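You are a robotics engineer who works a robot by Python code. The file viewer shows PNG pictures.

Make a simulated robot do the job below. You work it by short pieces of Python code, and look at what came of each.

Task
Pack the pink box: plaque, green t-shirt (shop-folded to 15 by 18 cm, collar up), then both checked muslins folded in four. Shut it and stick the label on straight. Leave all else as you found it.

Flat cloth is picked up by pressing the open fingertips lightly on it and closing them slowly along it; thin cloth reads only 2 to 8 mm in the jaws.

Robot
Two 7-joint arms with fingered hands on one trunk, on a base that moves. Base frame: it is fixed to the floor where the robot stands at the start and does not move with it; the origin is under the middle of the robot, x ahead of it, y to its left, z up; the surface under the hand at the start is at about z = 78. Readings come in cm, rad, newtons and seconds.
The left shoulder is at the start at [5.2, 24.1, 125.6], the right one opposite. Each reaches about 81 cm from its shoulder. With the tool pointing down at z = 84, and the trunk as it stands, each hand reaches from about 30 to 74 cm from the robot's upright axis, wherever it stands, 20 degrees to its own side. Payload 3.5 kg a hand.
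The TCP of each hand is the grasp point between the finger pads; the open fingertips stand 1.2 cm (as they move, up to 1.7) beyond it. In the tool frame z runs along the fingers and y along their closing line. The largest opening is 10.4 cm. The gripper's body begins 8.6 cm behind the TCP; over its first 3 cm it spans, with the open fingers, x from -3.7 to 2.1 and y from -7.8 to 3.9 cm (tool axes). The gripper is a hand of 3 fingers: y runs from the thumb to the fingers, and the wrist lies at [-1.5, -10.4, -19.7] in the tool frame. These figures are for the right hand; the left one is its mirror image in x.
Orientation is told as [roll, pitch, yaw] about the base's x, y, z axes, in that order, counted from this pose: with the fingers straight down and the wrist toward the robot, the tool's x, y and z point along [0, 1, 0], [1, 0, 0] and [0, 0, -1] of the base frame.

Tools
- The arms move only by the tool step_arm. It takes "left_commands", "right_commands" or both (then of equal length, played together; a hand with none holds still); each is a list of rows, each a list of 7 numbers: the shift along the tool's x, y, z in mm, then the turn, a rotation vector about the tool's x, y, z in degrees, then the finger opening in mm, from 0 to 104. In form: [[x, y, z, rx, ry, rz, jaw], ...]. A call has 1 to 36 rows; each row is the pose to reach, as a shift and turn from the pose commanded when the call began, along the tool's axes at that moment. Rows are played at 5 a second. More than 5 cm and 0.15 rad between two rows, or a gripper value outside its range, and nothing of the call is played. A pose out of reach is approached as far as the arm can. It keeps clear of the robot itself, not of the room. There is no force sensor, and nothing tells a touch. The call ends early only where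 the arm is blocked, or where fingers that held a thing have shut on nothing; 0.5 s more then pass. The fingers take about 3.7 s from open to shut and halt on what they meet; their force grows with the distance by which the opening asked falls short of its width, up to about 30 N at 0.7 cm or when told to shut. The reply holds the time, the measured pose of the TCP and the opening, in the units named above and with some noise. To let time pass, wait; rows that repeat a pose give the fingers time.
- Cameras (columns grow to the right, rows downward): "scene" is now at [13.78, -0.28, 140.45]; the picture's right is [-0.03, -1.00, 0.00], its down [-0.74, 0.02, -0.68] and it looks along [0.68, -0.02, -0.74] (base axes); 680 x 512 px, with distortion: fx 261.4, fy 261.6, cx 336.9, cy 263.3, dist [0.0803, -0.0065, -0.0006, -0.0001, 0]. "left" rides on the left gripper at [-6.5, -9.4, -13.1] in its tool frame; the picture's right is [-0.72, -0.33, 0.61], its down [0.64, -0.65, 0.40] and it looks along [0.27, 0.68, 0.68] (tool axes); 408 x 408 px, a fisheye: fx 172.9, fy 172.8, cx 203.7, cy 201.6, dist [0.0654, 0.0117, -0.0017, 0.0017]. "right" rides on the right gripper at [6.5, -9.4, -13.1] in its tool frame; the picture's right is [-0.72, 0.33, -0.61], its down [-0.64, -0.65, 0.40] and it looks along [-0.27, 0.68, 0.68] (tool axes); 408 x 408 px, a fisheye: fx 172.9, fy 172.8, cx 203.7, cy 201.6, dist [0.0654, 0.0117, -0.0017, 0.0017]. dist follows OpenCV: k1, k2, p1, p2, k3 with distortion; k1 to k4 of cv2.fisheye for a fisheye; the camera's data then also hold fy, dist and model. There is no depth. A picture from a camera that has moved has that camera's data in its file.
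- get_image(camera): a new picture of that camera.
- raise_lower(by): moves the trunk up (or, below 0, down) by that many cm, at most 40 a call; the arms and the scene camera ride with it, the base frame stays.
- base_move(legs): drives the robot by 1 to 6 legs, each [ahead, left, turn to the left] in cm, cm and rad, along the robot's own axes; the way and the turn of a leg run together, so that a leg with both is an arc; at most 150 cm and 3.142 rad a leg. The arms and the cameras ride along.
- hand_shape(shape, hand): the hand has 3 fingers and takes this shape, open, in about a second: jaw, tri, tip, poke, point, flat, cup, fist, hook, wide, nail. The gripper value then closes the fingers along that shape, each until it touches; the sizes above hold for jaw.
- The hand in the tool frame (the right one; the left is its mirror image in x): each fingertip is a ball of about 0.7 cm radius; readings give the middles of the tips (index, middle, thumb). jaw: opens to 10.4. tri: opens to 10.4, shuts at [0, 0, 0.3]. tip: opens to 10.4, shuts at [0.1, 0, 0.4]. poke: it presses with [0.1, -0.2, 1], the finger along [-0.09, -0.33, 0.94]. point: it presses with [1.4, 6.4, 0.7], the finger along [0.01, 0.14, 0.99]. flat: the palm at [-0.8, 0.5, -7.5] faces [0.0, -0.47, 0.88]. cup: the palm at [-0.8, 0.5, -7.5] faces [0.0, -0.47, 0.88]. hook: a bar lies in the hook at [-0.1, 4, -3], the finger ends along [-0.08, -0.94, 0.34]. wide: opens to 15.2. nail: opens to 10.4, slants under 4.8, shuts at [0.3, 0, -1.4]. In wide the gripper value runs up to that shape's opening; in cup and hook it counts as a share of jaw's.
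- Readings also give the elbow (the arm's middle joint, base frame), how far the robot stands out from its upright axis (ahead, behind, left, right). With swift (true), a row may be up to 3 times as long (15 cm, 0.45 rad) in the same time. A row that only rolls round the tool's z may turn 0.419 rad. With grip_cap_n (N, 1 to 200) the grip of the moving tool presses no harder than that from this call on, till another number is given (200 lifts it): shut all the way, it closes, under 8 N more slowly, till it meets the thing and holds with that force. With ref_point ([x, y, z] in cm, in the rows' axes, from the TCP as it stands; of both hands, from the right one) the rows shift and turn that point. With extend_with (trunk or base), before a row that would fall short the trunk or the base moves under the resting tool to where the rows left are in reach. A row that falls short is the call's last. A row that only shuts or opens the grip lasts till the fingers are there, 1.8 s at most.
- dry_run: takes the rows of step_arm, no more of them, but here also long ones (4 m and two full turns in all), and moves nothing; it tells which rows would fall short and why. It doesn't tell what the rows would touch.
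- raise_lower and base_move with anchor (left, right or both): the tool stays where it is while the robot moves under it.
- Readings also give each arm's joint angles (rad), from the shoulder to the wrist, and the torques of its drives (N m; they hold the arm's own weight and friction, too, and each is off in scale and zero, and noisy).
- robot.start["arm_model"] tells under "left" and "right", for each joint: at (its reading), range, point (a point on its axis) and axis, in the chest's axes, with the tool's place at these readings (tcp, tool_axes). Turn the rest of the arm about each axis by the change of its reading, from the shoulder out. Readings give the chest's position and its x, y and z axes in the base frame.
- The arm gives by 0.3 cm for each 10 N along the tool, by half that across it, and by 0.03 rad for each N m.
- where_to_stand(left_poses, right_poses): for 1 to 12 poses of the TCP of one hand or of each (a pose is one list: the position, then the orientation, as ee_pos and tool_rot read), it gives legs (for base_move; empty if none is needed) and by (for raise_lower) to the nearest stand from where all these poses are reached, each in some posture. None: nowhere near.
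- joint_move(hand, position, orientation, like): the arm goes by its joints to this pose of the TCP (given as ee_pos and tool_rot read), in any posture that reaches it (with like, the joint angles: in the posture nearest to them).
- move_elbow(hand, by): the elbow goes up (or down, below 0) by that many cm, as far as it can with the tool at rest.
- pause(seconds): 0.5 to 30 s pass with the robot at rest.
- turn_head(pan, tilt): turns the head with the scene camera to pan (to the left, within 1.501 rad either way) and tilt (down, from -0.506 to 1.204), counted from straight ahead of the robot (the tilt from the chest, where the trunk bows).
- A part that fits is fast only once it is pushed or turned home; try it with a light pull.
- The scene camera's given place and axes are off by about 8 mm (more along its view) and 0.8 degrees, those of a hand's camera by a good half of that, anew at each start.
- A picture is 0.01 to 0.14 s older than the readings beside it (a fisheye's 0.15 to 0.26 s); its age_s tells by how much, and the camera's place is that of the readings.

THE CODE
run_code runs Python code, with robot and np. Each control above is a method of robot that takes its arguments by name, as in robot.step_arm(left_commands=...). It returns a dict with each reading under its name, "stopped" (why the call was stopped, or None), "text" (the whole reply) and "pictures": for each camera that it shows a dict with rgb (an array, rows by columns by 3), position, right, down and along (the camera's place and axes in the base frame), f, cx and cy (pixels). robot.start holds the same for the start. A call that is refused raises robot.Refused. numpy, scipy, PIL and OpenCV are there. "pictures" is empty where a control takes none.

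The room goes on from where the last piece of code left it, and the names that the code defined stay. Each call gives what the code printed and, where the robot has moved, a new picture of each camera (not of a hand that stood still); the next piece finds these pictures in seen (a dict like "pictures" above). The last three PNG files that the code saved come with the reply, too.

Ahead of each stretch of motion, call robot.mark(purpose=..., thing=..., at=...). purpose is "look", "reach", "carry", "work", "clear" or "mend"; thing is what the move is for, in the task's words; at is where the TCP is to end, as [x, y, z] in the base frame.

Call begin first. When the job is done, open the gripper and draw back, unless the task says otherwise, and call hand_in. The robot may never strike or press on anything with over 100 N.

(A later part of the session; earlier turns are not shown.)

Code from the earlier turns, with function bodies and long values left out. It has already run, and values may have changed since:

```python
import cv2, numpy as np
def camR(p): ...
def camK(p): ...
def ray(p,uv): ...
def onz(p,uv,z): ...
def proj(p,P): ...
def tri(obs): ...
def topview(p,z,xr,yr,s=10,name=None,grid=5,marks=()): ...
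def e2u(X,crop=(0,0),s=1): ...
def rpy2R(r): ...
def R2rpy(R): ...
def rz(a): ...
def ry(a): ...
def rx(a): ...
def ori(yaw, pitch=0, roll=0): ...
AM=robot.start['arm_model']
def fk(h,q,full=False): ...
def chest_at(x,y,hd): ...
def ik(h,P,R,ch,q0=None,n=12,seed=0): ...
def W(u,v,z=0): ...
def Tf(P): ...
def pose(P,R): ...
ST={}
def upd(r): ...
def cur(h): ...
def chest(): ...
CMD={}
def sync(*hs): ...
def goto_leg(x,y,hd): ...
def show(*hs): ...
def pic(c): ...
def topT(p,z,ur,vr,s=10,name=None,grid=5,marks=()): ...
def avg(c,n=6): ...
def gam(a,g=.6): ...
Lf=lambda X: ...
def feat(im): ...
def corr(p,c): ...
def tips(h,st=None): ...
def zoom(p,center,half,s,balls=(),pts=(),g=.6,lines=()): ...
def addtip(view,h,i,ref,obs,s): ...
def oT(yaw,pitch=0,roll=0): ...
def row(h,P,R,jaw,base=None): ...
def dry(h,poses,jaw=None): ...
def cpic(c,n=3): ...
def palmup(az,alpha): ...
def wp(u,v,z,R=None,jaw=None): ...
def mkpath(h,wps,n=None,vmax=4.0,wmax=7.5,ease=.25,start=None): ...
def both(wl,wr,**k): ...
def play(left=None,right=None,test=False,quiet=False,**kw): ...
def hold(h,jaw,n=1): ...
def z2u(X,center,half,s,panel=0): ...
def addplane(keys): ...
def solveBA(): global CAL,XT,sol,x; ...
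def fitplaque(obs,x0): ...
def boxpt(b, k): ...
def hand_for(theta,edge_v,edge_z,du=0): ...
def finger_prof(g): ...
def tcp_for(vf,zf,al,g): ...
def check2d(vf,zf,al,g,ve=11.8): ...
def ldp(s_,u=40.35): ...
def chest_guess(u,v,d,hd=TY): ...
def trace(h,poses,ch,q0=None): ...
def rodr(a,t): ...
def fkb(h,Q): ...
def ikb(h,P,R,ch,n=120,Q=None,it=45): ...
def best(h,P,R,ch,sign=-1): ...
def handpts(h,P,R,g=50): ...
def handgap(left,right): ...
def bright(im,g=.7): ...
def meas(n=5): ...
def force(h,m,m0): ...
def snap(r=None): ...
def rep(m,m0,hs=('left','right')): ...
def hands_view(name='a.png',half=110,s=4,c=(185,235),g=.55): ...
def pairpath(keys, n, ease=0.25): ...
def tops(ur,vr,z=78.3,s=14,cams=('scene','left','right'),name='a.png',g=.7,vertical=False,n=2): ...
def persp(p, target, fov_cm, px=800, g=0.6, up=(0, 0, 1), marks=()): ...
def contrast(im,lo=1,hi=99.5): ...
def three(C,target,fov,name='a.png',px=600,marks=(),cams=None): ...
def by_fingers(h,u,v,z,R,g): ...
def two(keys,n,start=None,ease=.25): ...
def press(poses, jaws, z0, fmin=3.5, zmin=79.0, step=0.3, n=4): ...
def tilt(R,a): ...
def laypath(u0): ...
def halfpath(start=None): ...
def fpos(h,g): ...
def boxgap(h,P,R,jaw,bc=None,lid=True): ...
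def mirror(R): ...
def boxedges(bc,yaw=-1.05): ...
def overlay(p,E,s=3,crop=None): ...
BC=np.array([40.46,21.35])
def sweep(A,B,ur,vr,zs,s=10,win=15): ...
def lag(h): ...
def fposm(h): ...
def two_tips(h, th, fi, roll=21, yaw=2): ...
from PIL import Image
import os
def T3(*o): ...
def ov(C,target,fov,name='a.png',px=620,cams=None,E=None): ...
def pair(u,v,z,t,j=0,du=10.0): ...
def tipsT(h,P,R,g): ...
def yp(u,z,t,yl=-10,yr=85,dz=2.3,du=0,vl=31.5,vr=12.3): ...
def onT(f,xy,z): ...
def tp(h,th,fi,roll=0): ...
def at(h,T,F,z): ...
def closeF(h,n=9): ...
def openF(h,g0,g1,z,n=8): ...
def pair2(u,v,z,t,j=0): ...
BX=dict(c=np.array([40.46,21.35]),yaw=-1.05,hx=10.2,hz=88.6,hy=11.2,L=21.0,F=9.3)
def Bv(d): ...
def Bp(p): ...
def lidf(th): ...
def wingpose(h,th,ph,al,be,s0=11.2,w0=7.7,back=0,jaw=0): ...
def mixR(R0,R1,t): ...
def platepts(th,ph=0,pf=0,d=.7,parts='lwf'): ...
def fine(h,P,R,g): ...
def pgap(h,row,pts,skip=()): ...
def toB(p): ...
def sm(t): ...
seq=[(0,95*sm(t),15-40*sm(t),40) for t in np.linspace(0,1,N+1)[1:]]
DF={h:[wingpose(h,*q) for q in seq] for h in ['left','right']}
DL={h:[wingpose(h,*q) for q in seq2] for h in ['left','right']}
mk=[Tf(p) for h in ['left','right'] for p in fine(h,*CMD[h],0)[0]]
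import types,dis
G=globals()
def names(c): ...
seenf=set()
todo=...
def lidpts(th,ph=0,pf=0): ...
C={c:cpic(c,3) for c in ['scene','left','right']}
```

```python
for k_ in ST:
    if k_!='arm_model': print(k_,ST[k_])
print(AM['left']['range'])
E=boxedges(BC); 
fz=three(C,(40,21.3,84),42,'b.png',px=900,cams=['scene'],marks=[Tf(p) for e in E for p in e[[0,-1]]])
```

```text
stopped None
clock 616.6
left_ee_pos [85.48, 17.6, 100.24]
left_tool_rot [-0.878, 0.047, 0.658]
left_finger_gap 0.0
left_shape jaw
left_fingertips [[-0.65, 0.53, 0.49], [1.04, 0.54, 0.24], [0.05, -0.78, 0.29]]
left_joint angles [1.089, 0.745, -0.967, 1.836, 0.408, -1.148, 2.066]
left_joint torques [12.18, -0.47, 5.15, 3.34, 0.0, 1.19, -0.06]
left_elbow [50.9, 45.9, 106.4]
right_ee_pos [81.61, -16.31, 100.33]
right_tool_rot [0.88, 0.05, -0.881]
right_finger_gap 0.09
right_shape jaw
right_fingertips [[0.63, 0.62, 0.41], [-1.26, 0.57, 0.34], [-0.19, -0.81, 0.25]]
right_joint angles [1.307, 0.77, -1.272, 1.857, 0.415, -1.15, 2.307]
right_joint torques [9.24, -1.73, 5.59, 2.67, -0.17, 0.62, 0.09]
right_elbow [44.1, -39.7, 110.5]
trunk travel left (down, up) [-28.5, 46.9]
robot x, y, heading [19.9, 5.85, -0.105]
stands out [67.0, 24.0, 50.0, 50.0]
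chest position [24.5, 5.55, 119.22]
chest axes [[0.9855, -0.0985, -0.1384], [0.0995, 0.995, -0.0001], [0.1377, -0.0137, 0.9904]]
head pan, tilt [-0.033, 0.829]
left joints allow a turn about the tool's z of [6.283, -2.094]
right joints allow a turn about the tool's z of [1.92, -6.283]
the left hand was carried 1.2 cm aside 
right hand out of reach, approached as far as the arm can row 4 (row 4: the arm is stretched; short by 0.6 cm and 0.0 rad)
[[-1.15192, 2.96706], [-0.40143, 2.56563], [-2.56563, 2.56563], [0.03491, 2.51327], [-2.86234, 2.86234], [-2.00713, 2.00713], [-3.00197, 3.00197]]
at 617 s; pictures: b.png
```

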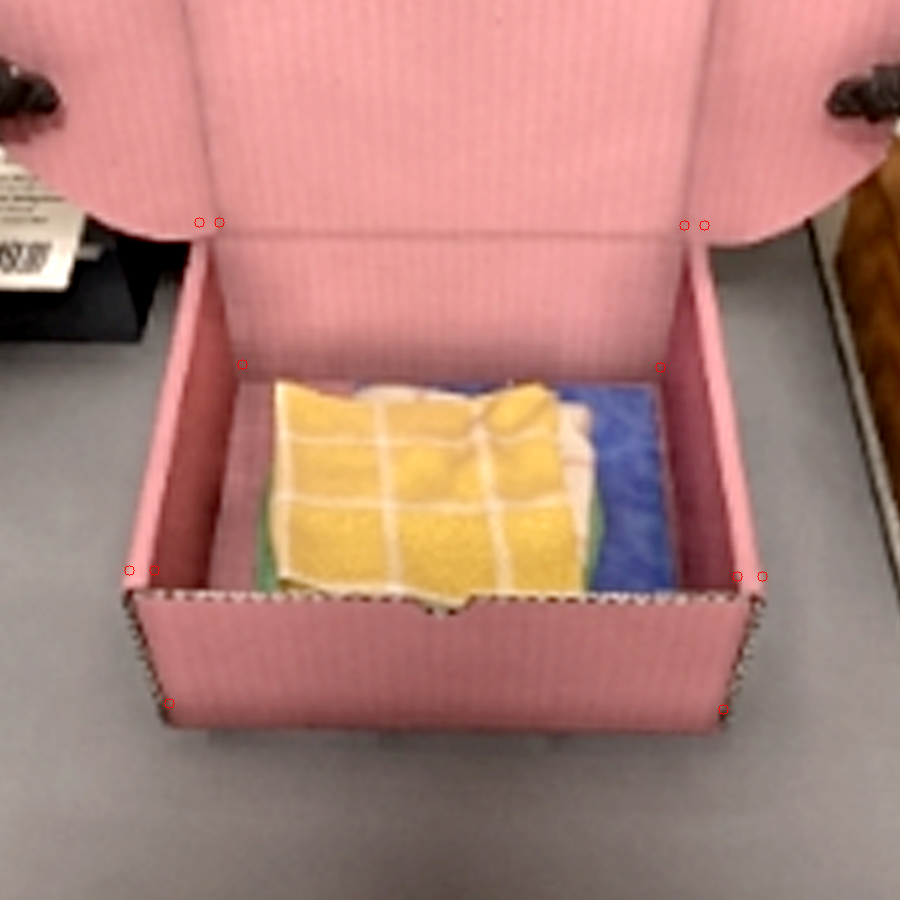

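```python
r=robot.pause(seconds=0.5); upd(r); show(); print(ST['left_joint torques'],ST['right_joint torques'])
for n_,xy,z in [('flt',(127,593),88.3),('frt',(764,599),88.3),('flb',(165,724),78),('frb',(724,731),78),('bl',(195,240),88.3),('br',(706,243),88.3)]: print(n_,onT(fz[0],xy,z),boxpt(np.array([*BC,-1.05,21.21,25.01,88.31,.99]),{'bl':'blt','br':'brt'}.get(n_,n_)).round(1))
```

```text
t 617.1 stopped None base [19.9, 5.85, -0.105] chest [24.5, 5.55, 119.22]
left T [ 45.42  38.42 100.22] err [0.1 0.5 0.1] rpyT [-50.2   2.7  42.9] gap 0.03 q [1.089, 0.745, -0.967, 1.836, 0.41, -1.147, 2.066] elb [  8.  63. 106.]
right T [ 44.71   4.33 100.32] err [ 0.01 -0.29  0.2 ] rpyT [ 50.3   3.  -45.3] gap 0.04 q [1.309, 0.768, -1.272, 1.857, 0.415, -1.154, 2.307] elb [ 10. -22. 110.]
[12.49, -0.02, 5.4, 3.21, -0.13, 1.13, -0.02] [8.97, -1.76, 5.71, 2.89, -0.2, 0.64, 0.1]
flt [29.  34.  88.3] [30.1 34.  88.3]
frt [28.5  9.1 88.3] [29.6  9.  88.3]
flb [29.  34.1 78. ] [30.1 34.  78. ]
frb [28.5  9.1 78. ] [29.6  9.  78. ]
bl [49.9 33.7 88.3] [51.3 33.7 88.3]
br [49.5  8.7 88.3] [50.8  8.7 88.3]
at 617 s; pictures: scene
```

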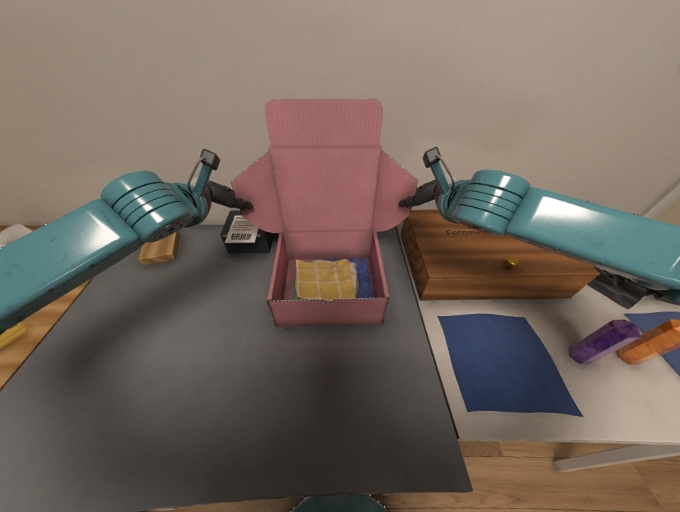

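```python
c0=BX['c'].copy(); c1=np.array([39.36,21.4]); DF2={'left':[],'right':[]}
for i,q in enumerate(seq[9:]):
    BX['c']=c0+(c1-c0)*min(1,(i+1)/5)
    for h in DF2: DF2[h].append(wingpose(h,*q))
BX['c']=c1; BC=c1.copy()
play(**DF2,test=True); print(handgap(**DF2).min())
play(**DF2)
C={c:cpic(c,3) for c in ['scene','left','right']}
fz=three(C,(44,21.3,98),62,'b.png',px=620,marks=lidpts(0,95)+[Tf(p) for e in boxedges(BC) for p in e[[0,-1]]])
```

```text
9 rows: every row is in reach
5.1
t 619.3 stopped None base [19.9, 5.85, -0.105] chest [24.56, 5.54, 119.04]
left T [ 42.05  32.51 100.15] err [0.02 0.45 0.05] rpyT [-53.   15.3  74.8] gap 0.09 q [1.082, 0.365, -0.986, 1.855, 0.11, -1.824, 2.615] elb [ 13.  53. 103.]
right T [ 41.65  10.34 100.26] err [ 0.02 -0.31  0.16] rpyT [ 52.8  15.1 -77.2] gap 0.12 q [1.297, 0.379, -1.253, 1.813, 0.298, -1.833, 2.866] elb [ 15. -12. 108.]
at 619 s; pictures: scene, right, left, b.png
```

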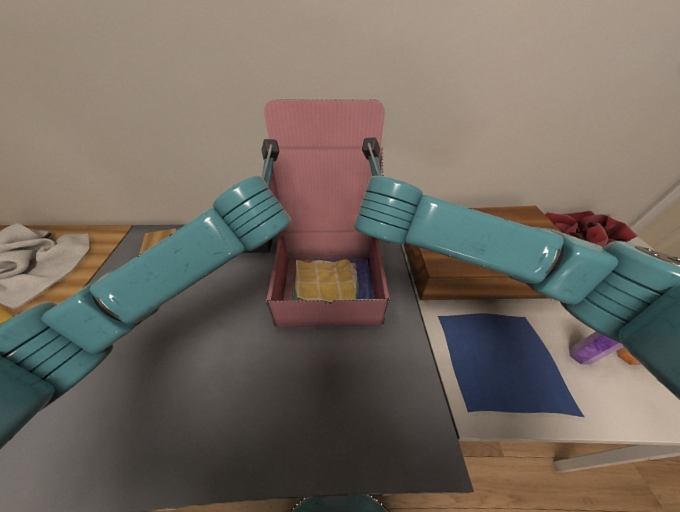

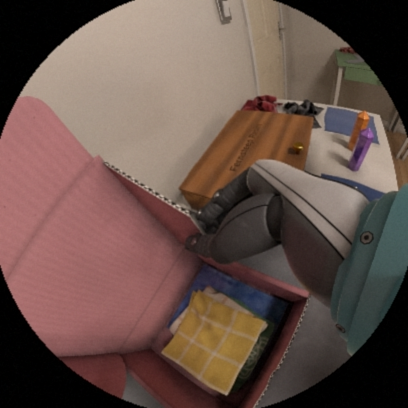

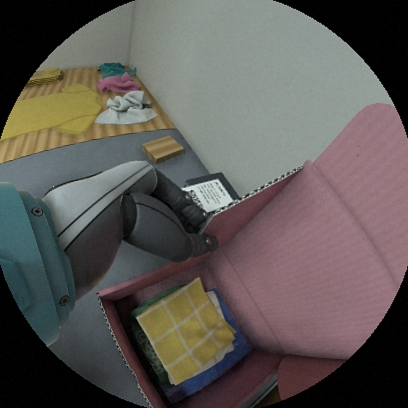

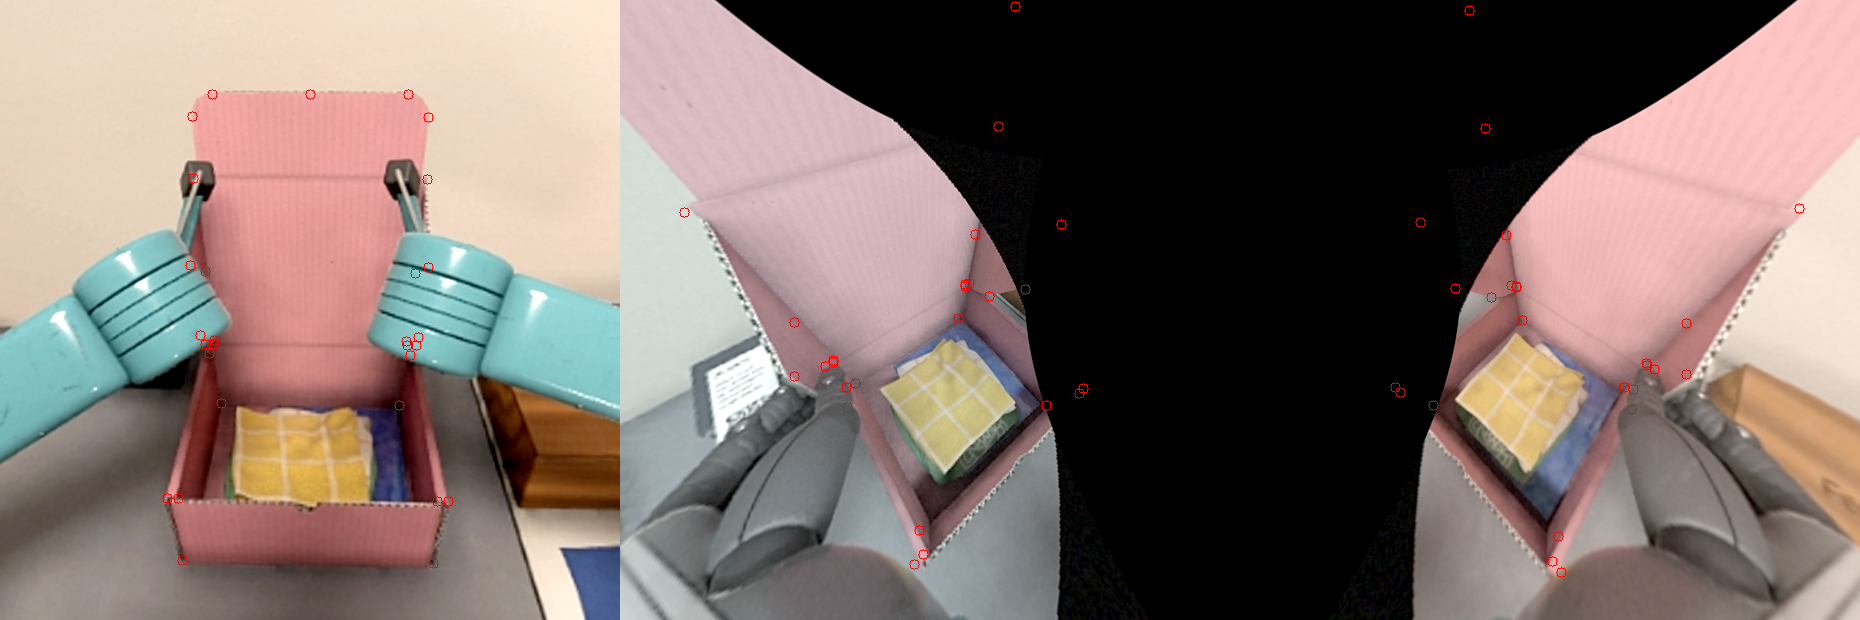

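```python
seq2=[(0,97.5,-27,40),(1.5,99,-28.5,40.5)]+[(42*sm(t),99,-28.5,40+15*sm(t)) for t in np.linspace(0,1,13)[2:]]
DL={h:[wingpose(h,*q) for q in seq2] for h in ['left','right']}
play(**DL,test=True); print(handgap(**DL).min(),[np.array([boxgap(h,*r,lid=False) for r in DL[h]]).min(0) for h in DL]); print([round(q[0]) for q in seq2])
```

```text
13 rows: every row is in reach
4.3 [array([ 2.54,  1.98, 19.54, 11.57]), array([ 2.28, 19.22,  1.92, 11.95])]
[0, 2, 5, 9, 12, 17, 21, 25, 30, 33, 37, 40, 42]
at 619 s; pictures: scene
```

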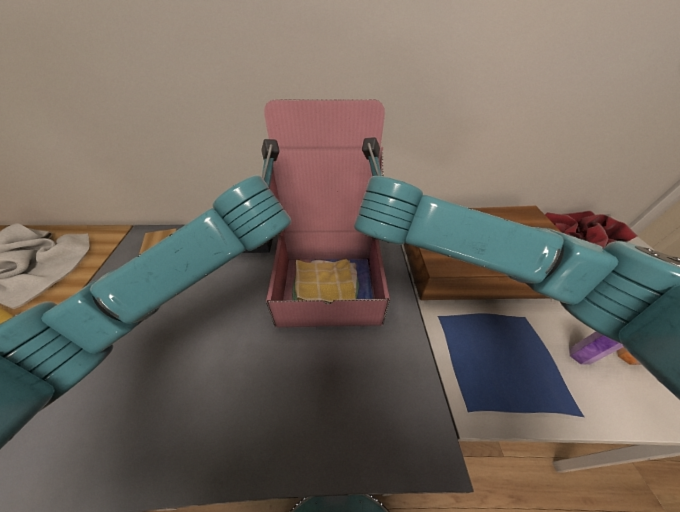

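```python
play(left=DL['left'][:8],right=DL['right'][:8])
C={c:cpic(c,3) for c in ['scene','left','right']}
fz=three(C,(42,21.3,95),70,'b.png',px=620,marks=lidpts(seq2[7][0],95)+[Tf(p) for e in boxedges(BC) for p in e[[0,-1]]])
```

```text
t 621.3 stopped None base [19.9, 5.85, -0.105] chest [24.47, 5.54, 119.1]
left T [37.94 32.09 95.98] err [-0.04  0.49  0.3 ] rpyT [-71.2  14.2  71.2] gap 0.18 q [0.744, 0.405, -1.028, 2.004, -0.391, -1.627, 2.805] elb [ 6. 54. 96.]
right T [37.55 10.86 96.11] err [-0.06 -0.39  0.43] rpyT [ 70.8  14.1 -73.4] gap 0.16 q [0.922, 0.394, -1.234, 1.963, -0.298, -1.749, 2.969] elb [  9. -12.  99.]
at 621 s; pictures: scene, right, left, b.png
```

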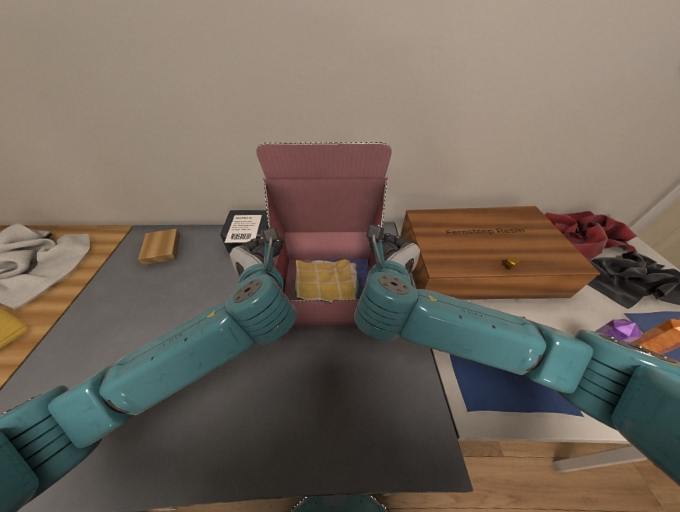

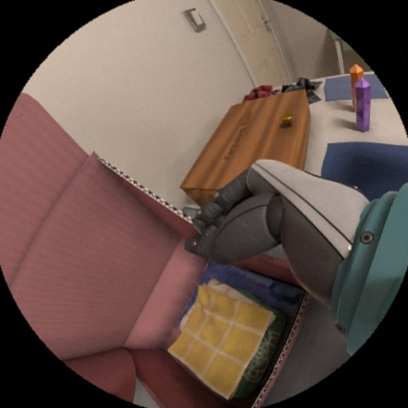

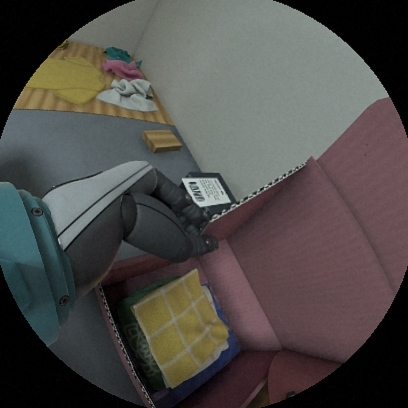

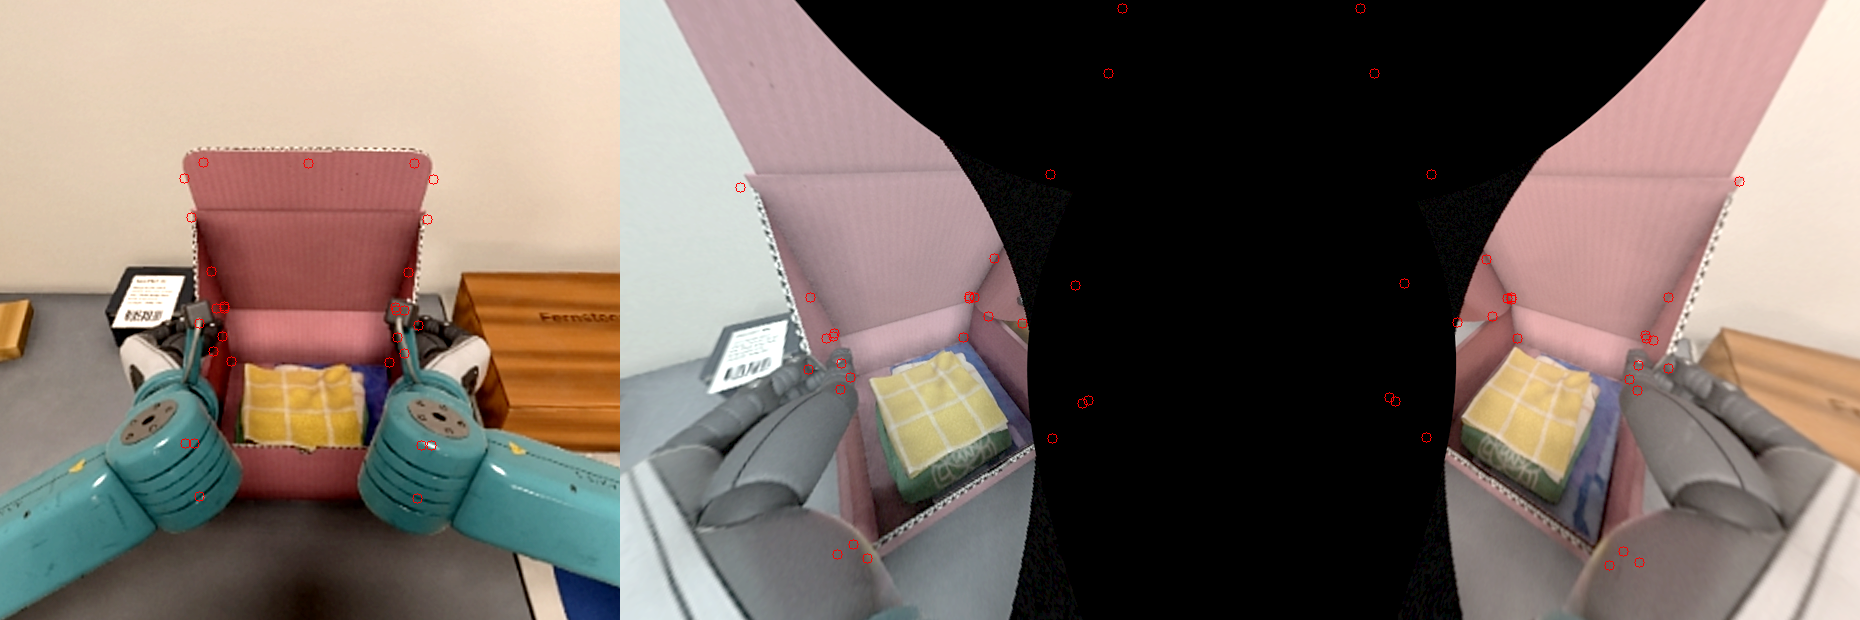

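```python
play(left=DL['left'][8:],right=DL['right'][8:])
C={c:cpic(c,3) for c in ['scene','left','right']}
fz=three(C,(38,21.3,95),75,'b.png',px=620,marks=lidpts(40,95)+[Tf(p) for e in boxedges(BC) for p in e[[0,-1]]])
```

```text
t 622.8 stopped None base [19.9, 5.85, -0.105] chest [24.49, 5.55, 119.1]
left T [36.44 32.09 92.28] err [-0.04  0.46  0.29] rpyT [-81.8  11.4  68.2] gap 0.08 q [0.504, 0.382, -0.988, 1.915, -0.761, -1.372, 2.953] elb [-0. 54. 92.]
right T [36.03 10.87 92.37] err [-0.08 -0.4   0.38] rpyT [ 81.6  11.2 -70.6] gap 0.16 q [0.602, 0.349, -1.115, 1.874, -0.745, -1.497, 3.011] elb [  2. -11.  93.]
at 623 s; pictures: scene, right, left, b.png
```

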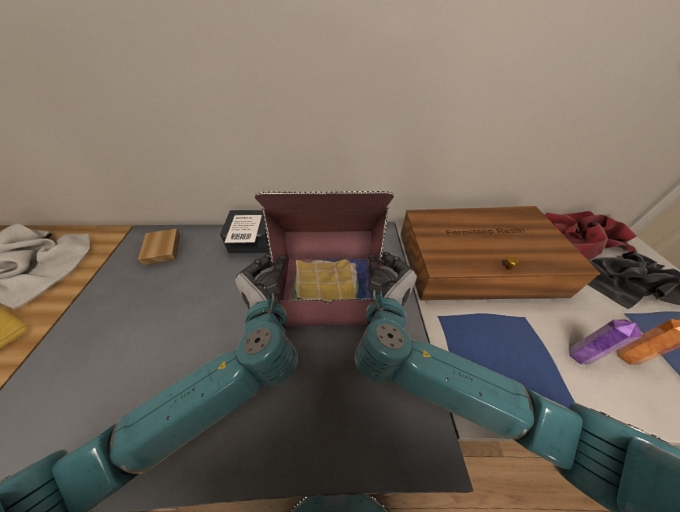

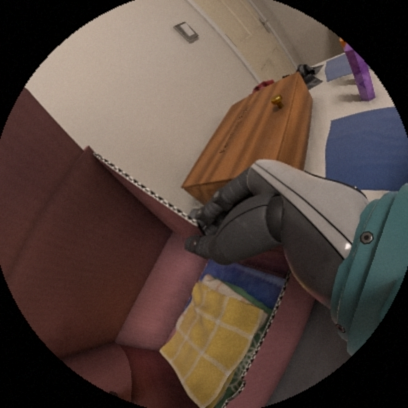

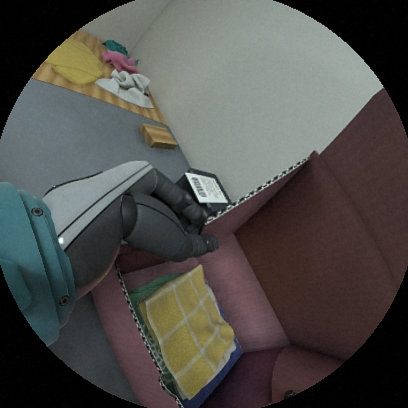

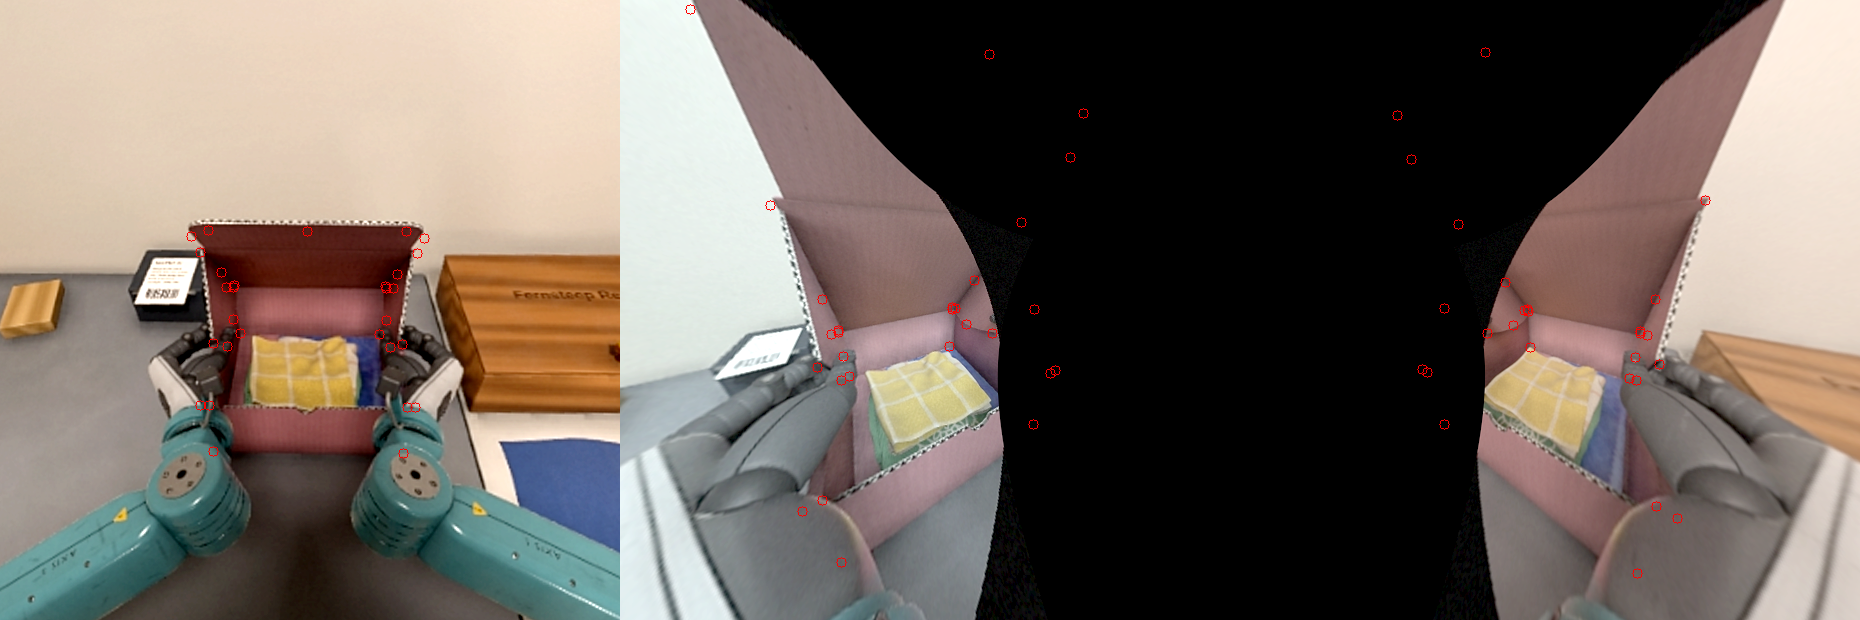

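```python
def wallpts(d=.5):
    o=[]
    for x in np.arange(-10.6,10.61,d):
        for y in (-12.5,-12,-11.5,11.5,12,12.5):
            for z in (88.3,87.3,86,84,82): o.append((x,y,z))
    for y in np.arange(-12.5,12.51,d):
        for x in (-10.6,-10.35):
            for z in (88.3,87.3,86,84,82,80): o.append((x,y,z))
    return np.array([Bp(p) for p in o])
WP=wallpts()
seq3=[(44.5,99,-28.5,58),(47.5,99,-28.5,61.5),(50,99,-28.5,64.5)]
DM={h:[wingpose(h,*q) for q in seq3] for h in ['left','right']}
for h in DM: print([pgap(h,r,WP) for r in DM[h]])
play(**DM,test=True)
for pf in (0,40,60,80,100,112): print(pf,pgap('left',DM['left'][-1],platepts(47,95,pf,parts='f')))
```

```text
[(1.0, 7), (0.3, 7), (-0.2, 6)]
[(1.0, 7), (0.3, 7), (-0.2, 6)]
3 rows: every row is in reach
0 (7.7, 19)
40 (2.8, 19)
60 (2.4, 19)
80 (4.0, 16)
100 (3.2, 14)
112 (2.8, 13)
at 623 s; pictures: scene
```

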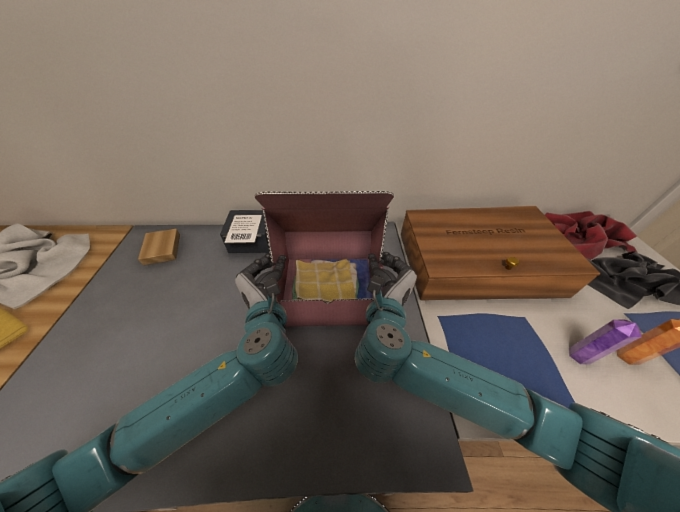

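```python
seq3=[(44.3,99,-28.5,58),(46.8,99,-28.5,61),(48.5,99,-28.5,63)]
DM={h:[wingpose(h,*q) for q in seq3] for h in ['left','right']}
play(**DM)
play(right=[wingpose('right',48,95,-26,62.5,jaw=14)])
C={c:cpic(c,3) for c in ['scene','left','right']}
fz=three(C,(38,21.3,95),75,'b.png',px=620,marks=lidpts(44,93)+[Tf(p) for e in boxedges(BC) for p in e[[0,-1]]]); show()
```

```text
t 624.2 stopped None base [19.9, 5.85, -0.105] chest [24.47, 5.55, 119.17]
left T [36.21 32.14 90.8 ] err [0.   0.49 0.32] rpyT [-80.9  12.6  67.7] gap 0.07 q [0.419, 0.347, -0.904, 1.897, -0.789, -1.286, 2.92] elb [-2. 53. 91.]
right T [35.75 10.92 90.87] err [-0.08 -0.36  0.39] rpyT [ 80.6  12.5 -69.7] gap 0.07 q [0.515, 0.328, -1.035, 1.862, -0.773, -1.408, 2.979] elb [ -0. -11.  92.]
t 625.6 stopped None base [19.9, 5.85, -0.105] chest [24.5, 5.55, 119.19]
right T [35.86 10.74 90.61] err [ 0.07 -0.01  0.05] rpyT [ 78.5   9.6 -69.1] gap 1.41 q [0.503, 0.328, -1.018, 1.862, -0.778, -1.393, 2.909] elb [ -1. -11.  92.]
t 625.6 stopped None base [19.9, 5.85, -0.105] chest [24.5, 5.55, 119.19]
left T [36.25 32.15 90.81] err [0.04 0.5  0.33] rpyT [-80.9  12.6  67.7] gap 0.07 q [0.419, 0.347, -0.904, 1.895, -0.787, -1.285, 2.92] elb [-2. 53. 91.]
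right T [35.86 10.74 90.61] err [ 0.07 -0.01  0.05] rpyT [ 78.5   9.6 -69.1] gap 1.41 q [0.503, 0.328, -1.018, 1.862, -0.778, -1.393, 2.909] elb [ -1. -11.  92.]
at 626 s; pictures: scene, right, left, b.png
```

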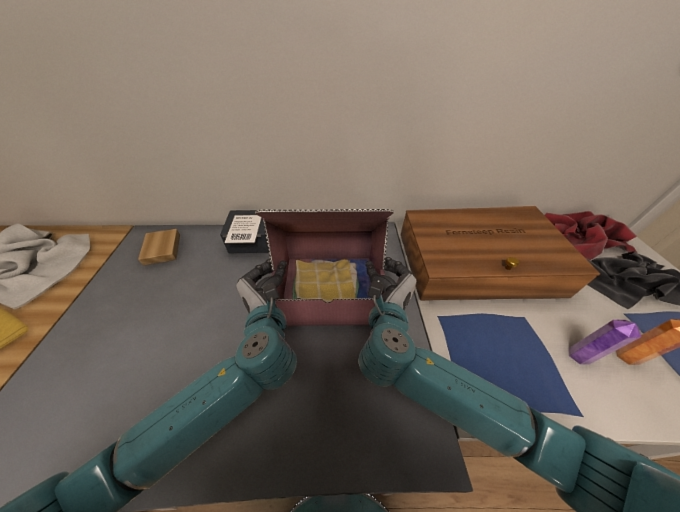

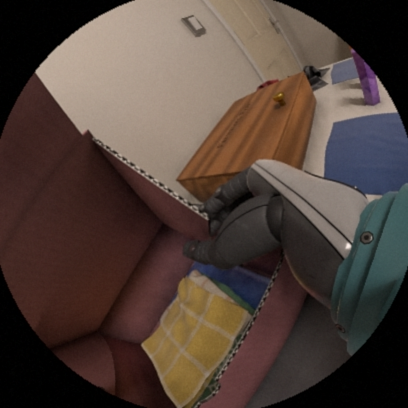

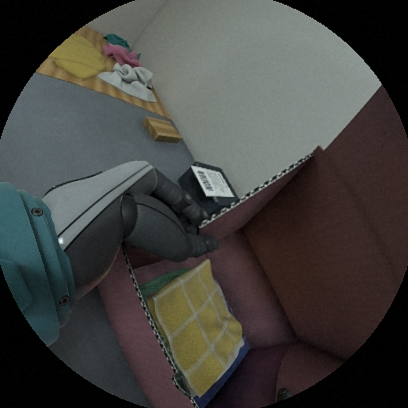

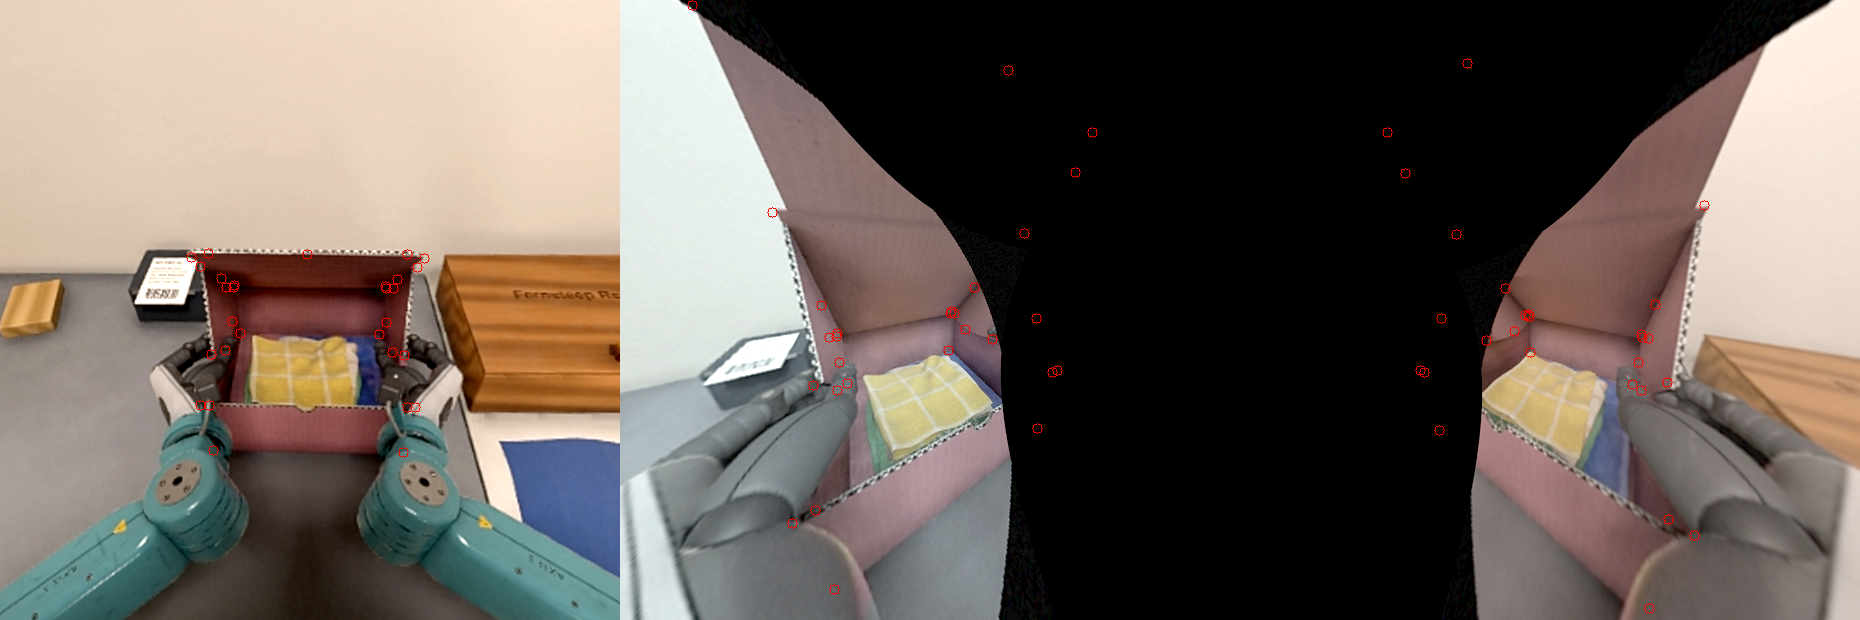

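```python
def thumbpose(th,pf,r,pitch,jaw=56,yo=-2,yaw=0,off=.87,h='right'):
    H,s,n=lidf(th); p=np.radians(pf); f=s*np.cos(p)+n*np.sin(p); o=s*np.sin(p)-n*np.cos(p)
    T=Bp(H+s*BX['L']+f*r+o*off+np.array([0,yo,0])); R=oT(yaw+BX['yaw'],pitch,0)
    return (T-R@np.array([0,-(jaw/20+.75),.3]),R,jaw)
TH=43.5
g=thumbpose(TH,0,6.3,-5,off=3.2); Rs=CMD['right'][1]
w=[wp(29.8,9.6,91.8,Rs,14),wp(27,4.5,97,mixR(Rs,g[1],.3),20),wp(28,3.5,106,mixR(Rs,g[1],.65),32),wp(31.5,10,113.8,mixR(Rs,g[1],.92),48),g]
pr=mkpath('right',w,vmax=3.6); PP=np.vstack([platepts(TH,(95,87),0),WP]); Lrow=(CMD['left'][0],CMD['left'][1],0)
print(len(pr),[pgap('right',r,PP)[0] for r in pr],handgap([Lrow],pr).min())
fold=[(pf,np.interp(pf,[0,60,114],[6.3,5.6,4.9]),np.interp(pf,[0,114],[-5,29])) for pf in np.linspace(0,114,15)]
pf_=[thumbpose(TH,*q) for q in fold]
for q,r in zip(fold,pf_): print(np.round(q,1),Tf(r[0]).round(1),pgap('right',r,platepts(TH,95,q[0],d=.4,parts='lf'),skip=(10,)),handgap([Lrow],[r]))
play(right=pr,test=True)
print([round(best('right',r[0],r[1],chest())[0],2) for r in pf_[::2]])
```

```text
25 [-0.5, -0.3, -0.1, 0.8, 1.7, 2.6, 3.6, 4.8, 5.8, 6.5, 7.2, 7.5, 7.8, 7.8, 7.1, 5.9, 5.2, 4.7, 3.5, 2.9, 2.6, 2.6, 2.6, 2.5, 2.5] 6.7
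[ 0.   6.3 -5. ] [ 35.3  19.5 108.9] (0.5, 11) [12.6]
[ 8.1  6.2 -2.6] [ 34.7  19.5 108.4] (0.6, 11) [12.]
[16.3  6.1 -0.1] [ 34.1  19.5 107.9] (0.7, 11) [11.3]
[24.4  6.   2.3] [ 33.7  19.5 107.3] (0.8, 11) [10.8]
[32.6  5.9  4.7] [ 33.4  19.5 106.6] (0.9, 11) [10.3]
[40.7  5.8  7.1] [ 33.2  19.5 105.9] (0.9, 11) [9.9]
[48.9  5.7  9.6] [ 33.1  19.5 105.3] (1.0, 11) [9.7]
[57.   5.6 12. ] [ 33.2  19.5 104.6] (1.0, 5) [9.5]
[65.1  5.5 14.4] [ 33.3  19.5 104. ] (0.8, 5) [9.2]
[73.3  5.4 16.9] [ 33.5  19.5 103.4] (0.6, 5) [8.2]
[81.4  5.3 19.3] [ 33.8  19.5 102.9] (0.6, 5) [7.2]
[89.6  5.2 21.7] [ 34.2  19.5 102.4] (0.6, 5) [6.2]
[97.7  5.1 24.1] [ 34.7  19.5 102. ] (0.7, 5) [5.3]
[105.9   5.   26.6] [ 35.2  19.5 101.7] (1.0, 5) [4.4]
[114.    4.9  29. ] [ 35.7  19.5 101.5] (1.2, 11) [3.7]
25 rows: right hand would fall short: row 10, 11, 12, 13, 14, 15, 16 (row 10: joint 4 at its end (1 is at the shoulder); short by 0.9 cm and 0.07 rad; another posture of the arm reaches the last pose; with extend_with the robot looks for a place from which the rows are in reach)
[0.61, 0.57, 0.54, 0.52, 0.57, 0.48, 0.47, 0.46]
at 626 s; pictures: scene
```

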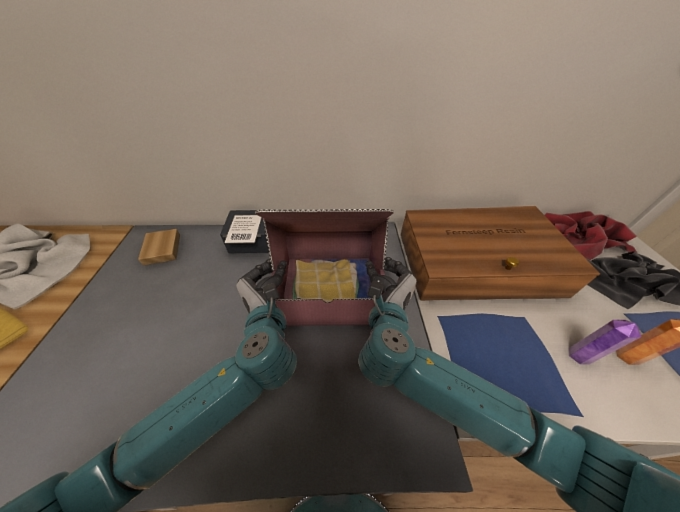

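```python
def cap2(th,pf,r,jaw,yo=-2,foff=.87,off=.87):
    # thumb on the flap, fingertips on the lid's top
    p=np.radians(pf); nT=r*np.sin(p)-off*np.cos(p); Ld=jaw/10+1.45; dn=-(nT+foff); ds=-np.sqrt(max(Ld**2-dn**2,0))
    H,s,n=lidf(th); d=s*ds+n*dn
    return np.degrees(np.arctan2(d[2],d[0]))+1.0
JW=48
pe=cap2(TH,114,4.9,JW); print(pe)
fold=[(pf,np.interp(pf,[0,60,114],[6.3,5.6,4.9]),np.interp(pf,[0,75,114],[-3,22,pe])) for pf in np.linspace(0,114,15)]
pf_=[thumbpose(TH,*q,jaw=JW) for q in fold]
print([pgap('right',r,platepts(TH,95,q[0],d=.4,parts='lf'),skip=(10,)) for q,r in zip(fold,pf_)],handgap([Lrow],pf_))
g=thumbpose(TH,0,6.3,-3,jaw=JW,off=3.0)
w=[wp(29.8,9.3,91.8,Rs,14),wp(29.5,3.5,96,mixR(Rs,g[1],.25),18),wp(34.5,2,104,mixR(Rs,g[1],.6),28),wp(35.5,9,112.8,mixR(Rs,g[1],.9),42),g]
pr=mkpath('right',w,vmax=3.6)
print(len(pr),[pgap('right',r,PP)[0] for r in pr],handgap([Lrow],pr).min())
play(right=pr,test=True); play(right=(pr+pf_[::2])[:36],test=True)
```

```text
20.288438323004726
[(0.5, 11), (0.5, 11), (0.6, 11), (0.7, 11), (0.8, 11), (0.9, 11), (1.0, 11), (0.8, 5), (0.4, 5), (0.1, 5), (-0.1, 5), (-0.1, 5), (-0.1, 5), (-0.0, 5), (0.2, 5)] [12.6 12.  11.3 10.8 10.3  9.9  9.7  9.5  8.6  7.5  6.8  6.2  5.7  5.3  5. ]
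24 [-0.5, -0.3, -0.1, 0.9, 1.9, 2.0, 3.0, 4.5, 5.2, 5.7, 5.9, 6.2, 6.4, 6.7, 6.4, 5.3, 4.5, 4.0, 3.4, 3.2, 2.9, 2.6, 2.4, 2.3] 6.7
24 rows: every row is in reach
32 rows: every row is in reach
at 626 s; pictures: scene
```

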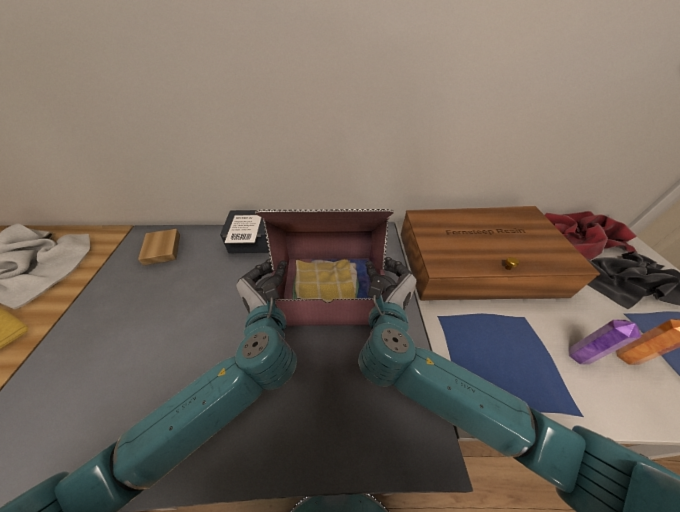

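```python
robot.mark(purpose='reach',thing='pink box',at=list(pf_[0][0]))
play(right=pr); show()
C={c:cpic(c,3) for c in ['scene','left','right']}
fz=three(C,(35,21.3,100),75,'b.png',px=620,marks=lidpts(TH,(95,87))+[Tf(p) for e in boxedges(BC) for p in e[[0,-1]]])
```

```text
t 631.6 stopped None base [19.9, 5.85, -0.105] chest [24.55, 5.55, 119.07]
right T [ 36.44  19.5  110.58] err [0.   0.05 0.06] rpyT [-0.1  2.9 -1.1] gap 4.61 q [1.766, 0.19, -1.241, 1.501, 1.018, -1.728, 1.189] elb [ 18.  -6. 121.]
t 631.6 stopped None base [19.9, 5.85, -0.105] chest [24.55, 5.55, 119.07]
left T [36.27 31.89 90.55] err [0.06 0.24 0.07] rpyT [-80.4  12.7  67.3] gap 0.04 q [0.422, 0.346, -0.906, 1.897, -0.778, -1.283, 2.909] elb [-2. 53. 91.]
right T [ 36.44  19.5  110.58] err [0.   0.05 0.06] rpyT [-0.1  2.9 -1.1] gap 4.61 q [1.766, 0.19, -1.241, 1.501, 1.018, -1.728, 1.189] elb [ 18.  -6. 121.]
at 632 s; pictures: scene, right, b.png
```

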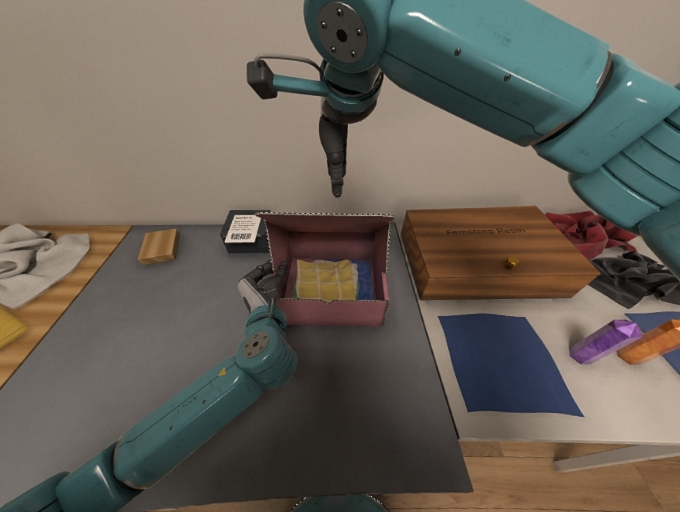

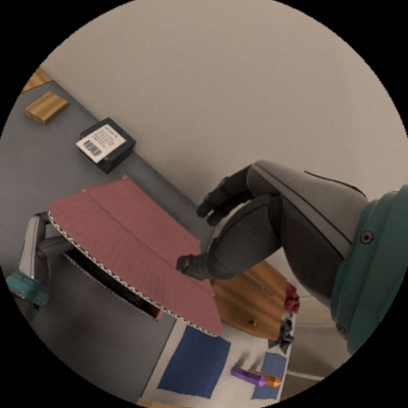

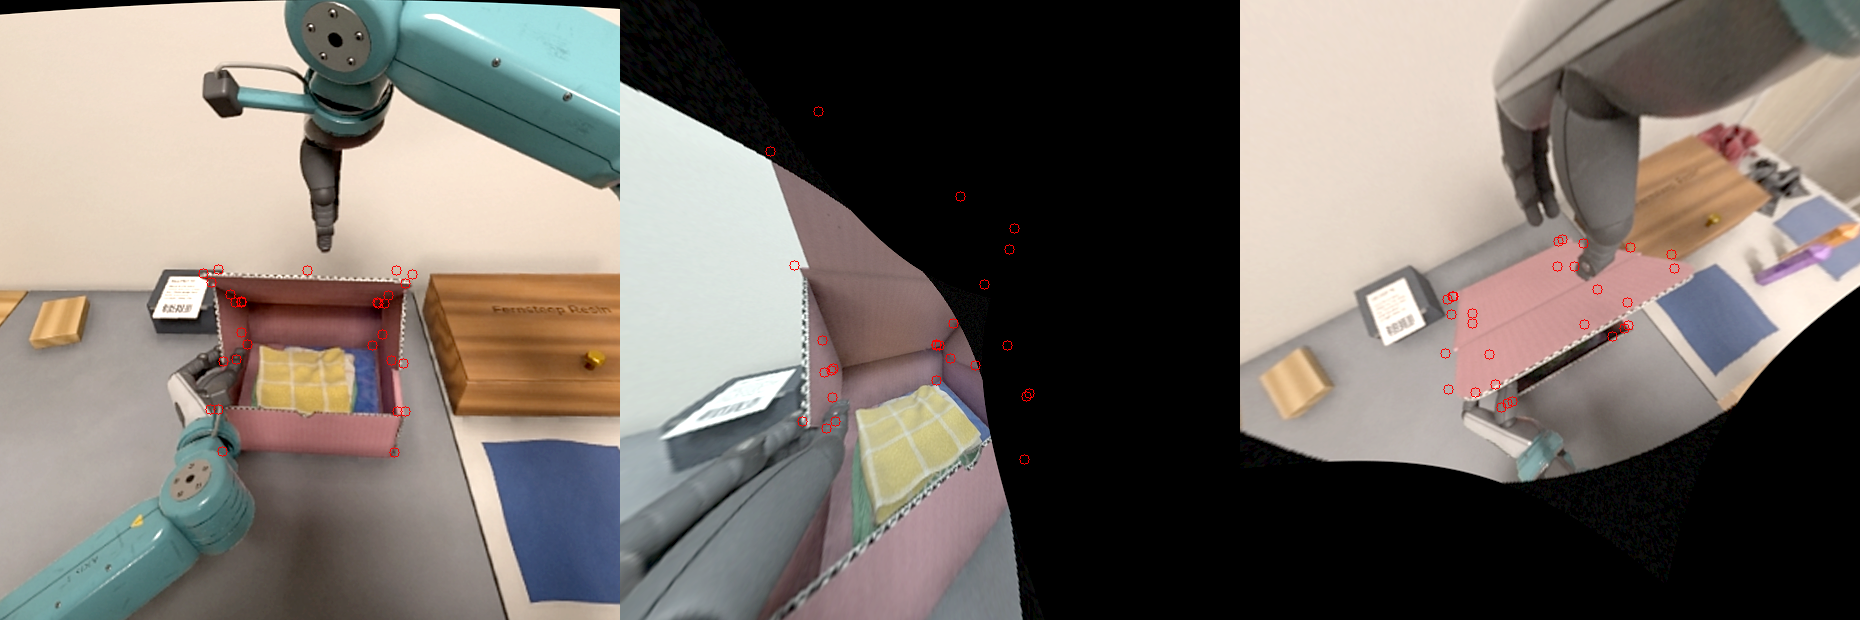

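```python
C={c:cpic(c,5) for c in ['scene','left','right']}
fz=three(C,(33,21.3,94),40,'a.png',px=900,cams=['scene']); fy=three(C,(33,21.3,104),65,'b.png',px=900,cams=['right'])
Image.fromarray(np.hstack([np.array(Image.open(f)) for f in ['a.png','b.png']])).save('a.png'); os.remove('b.png')
```

```text
at 632 s; pictures: a.png
```

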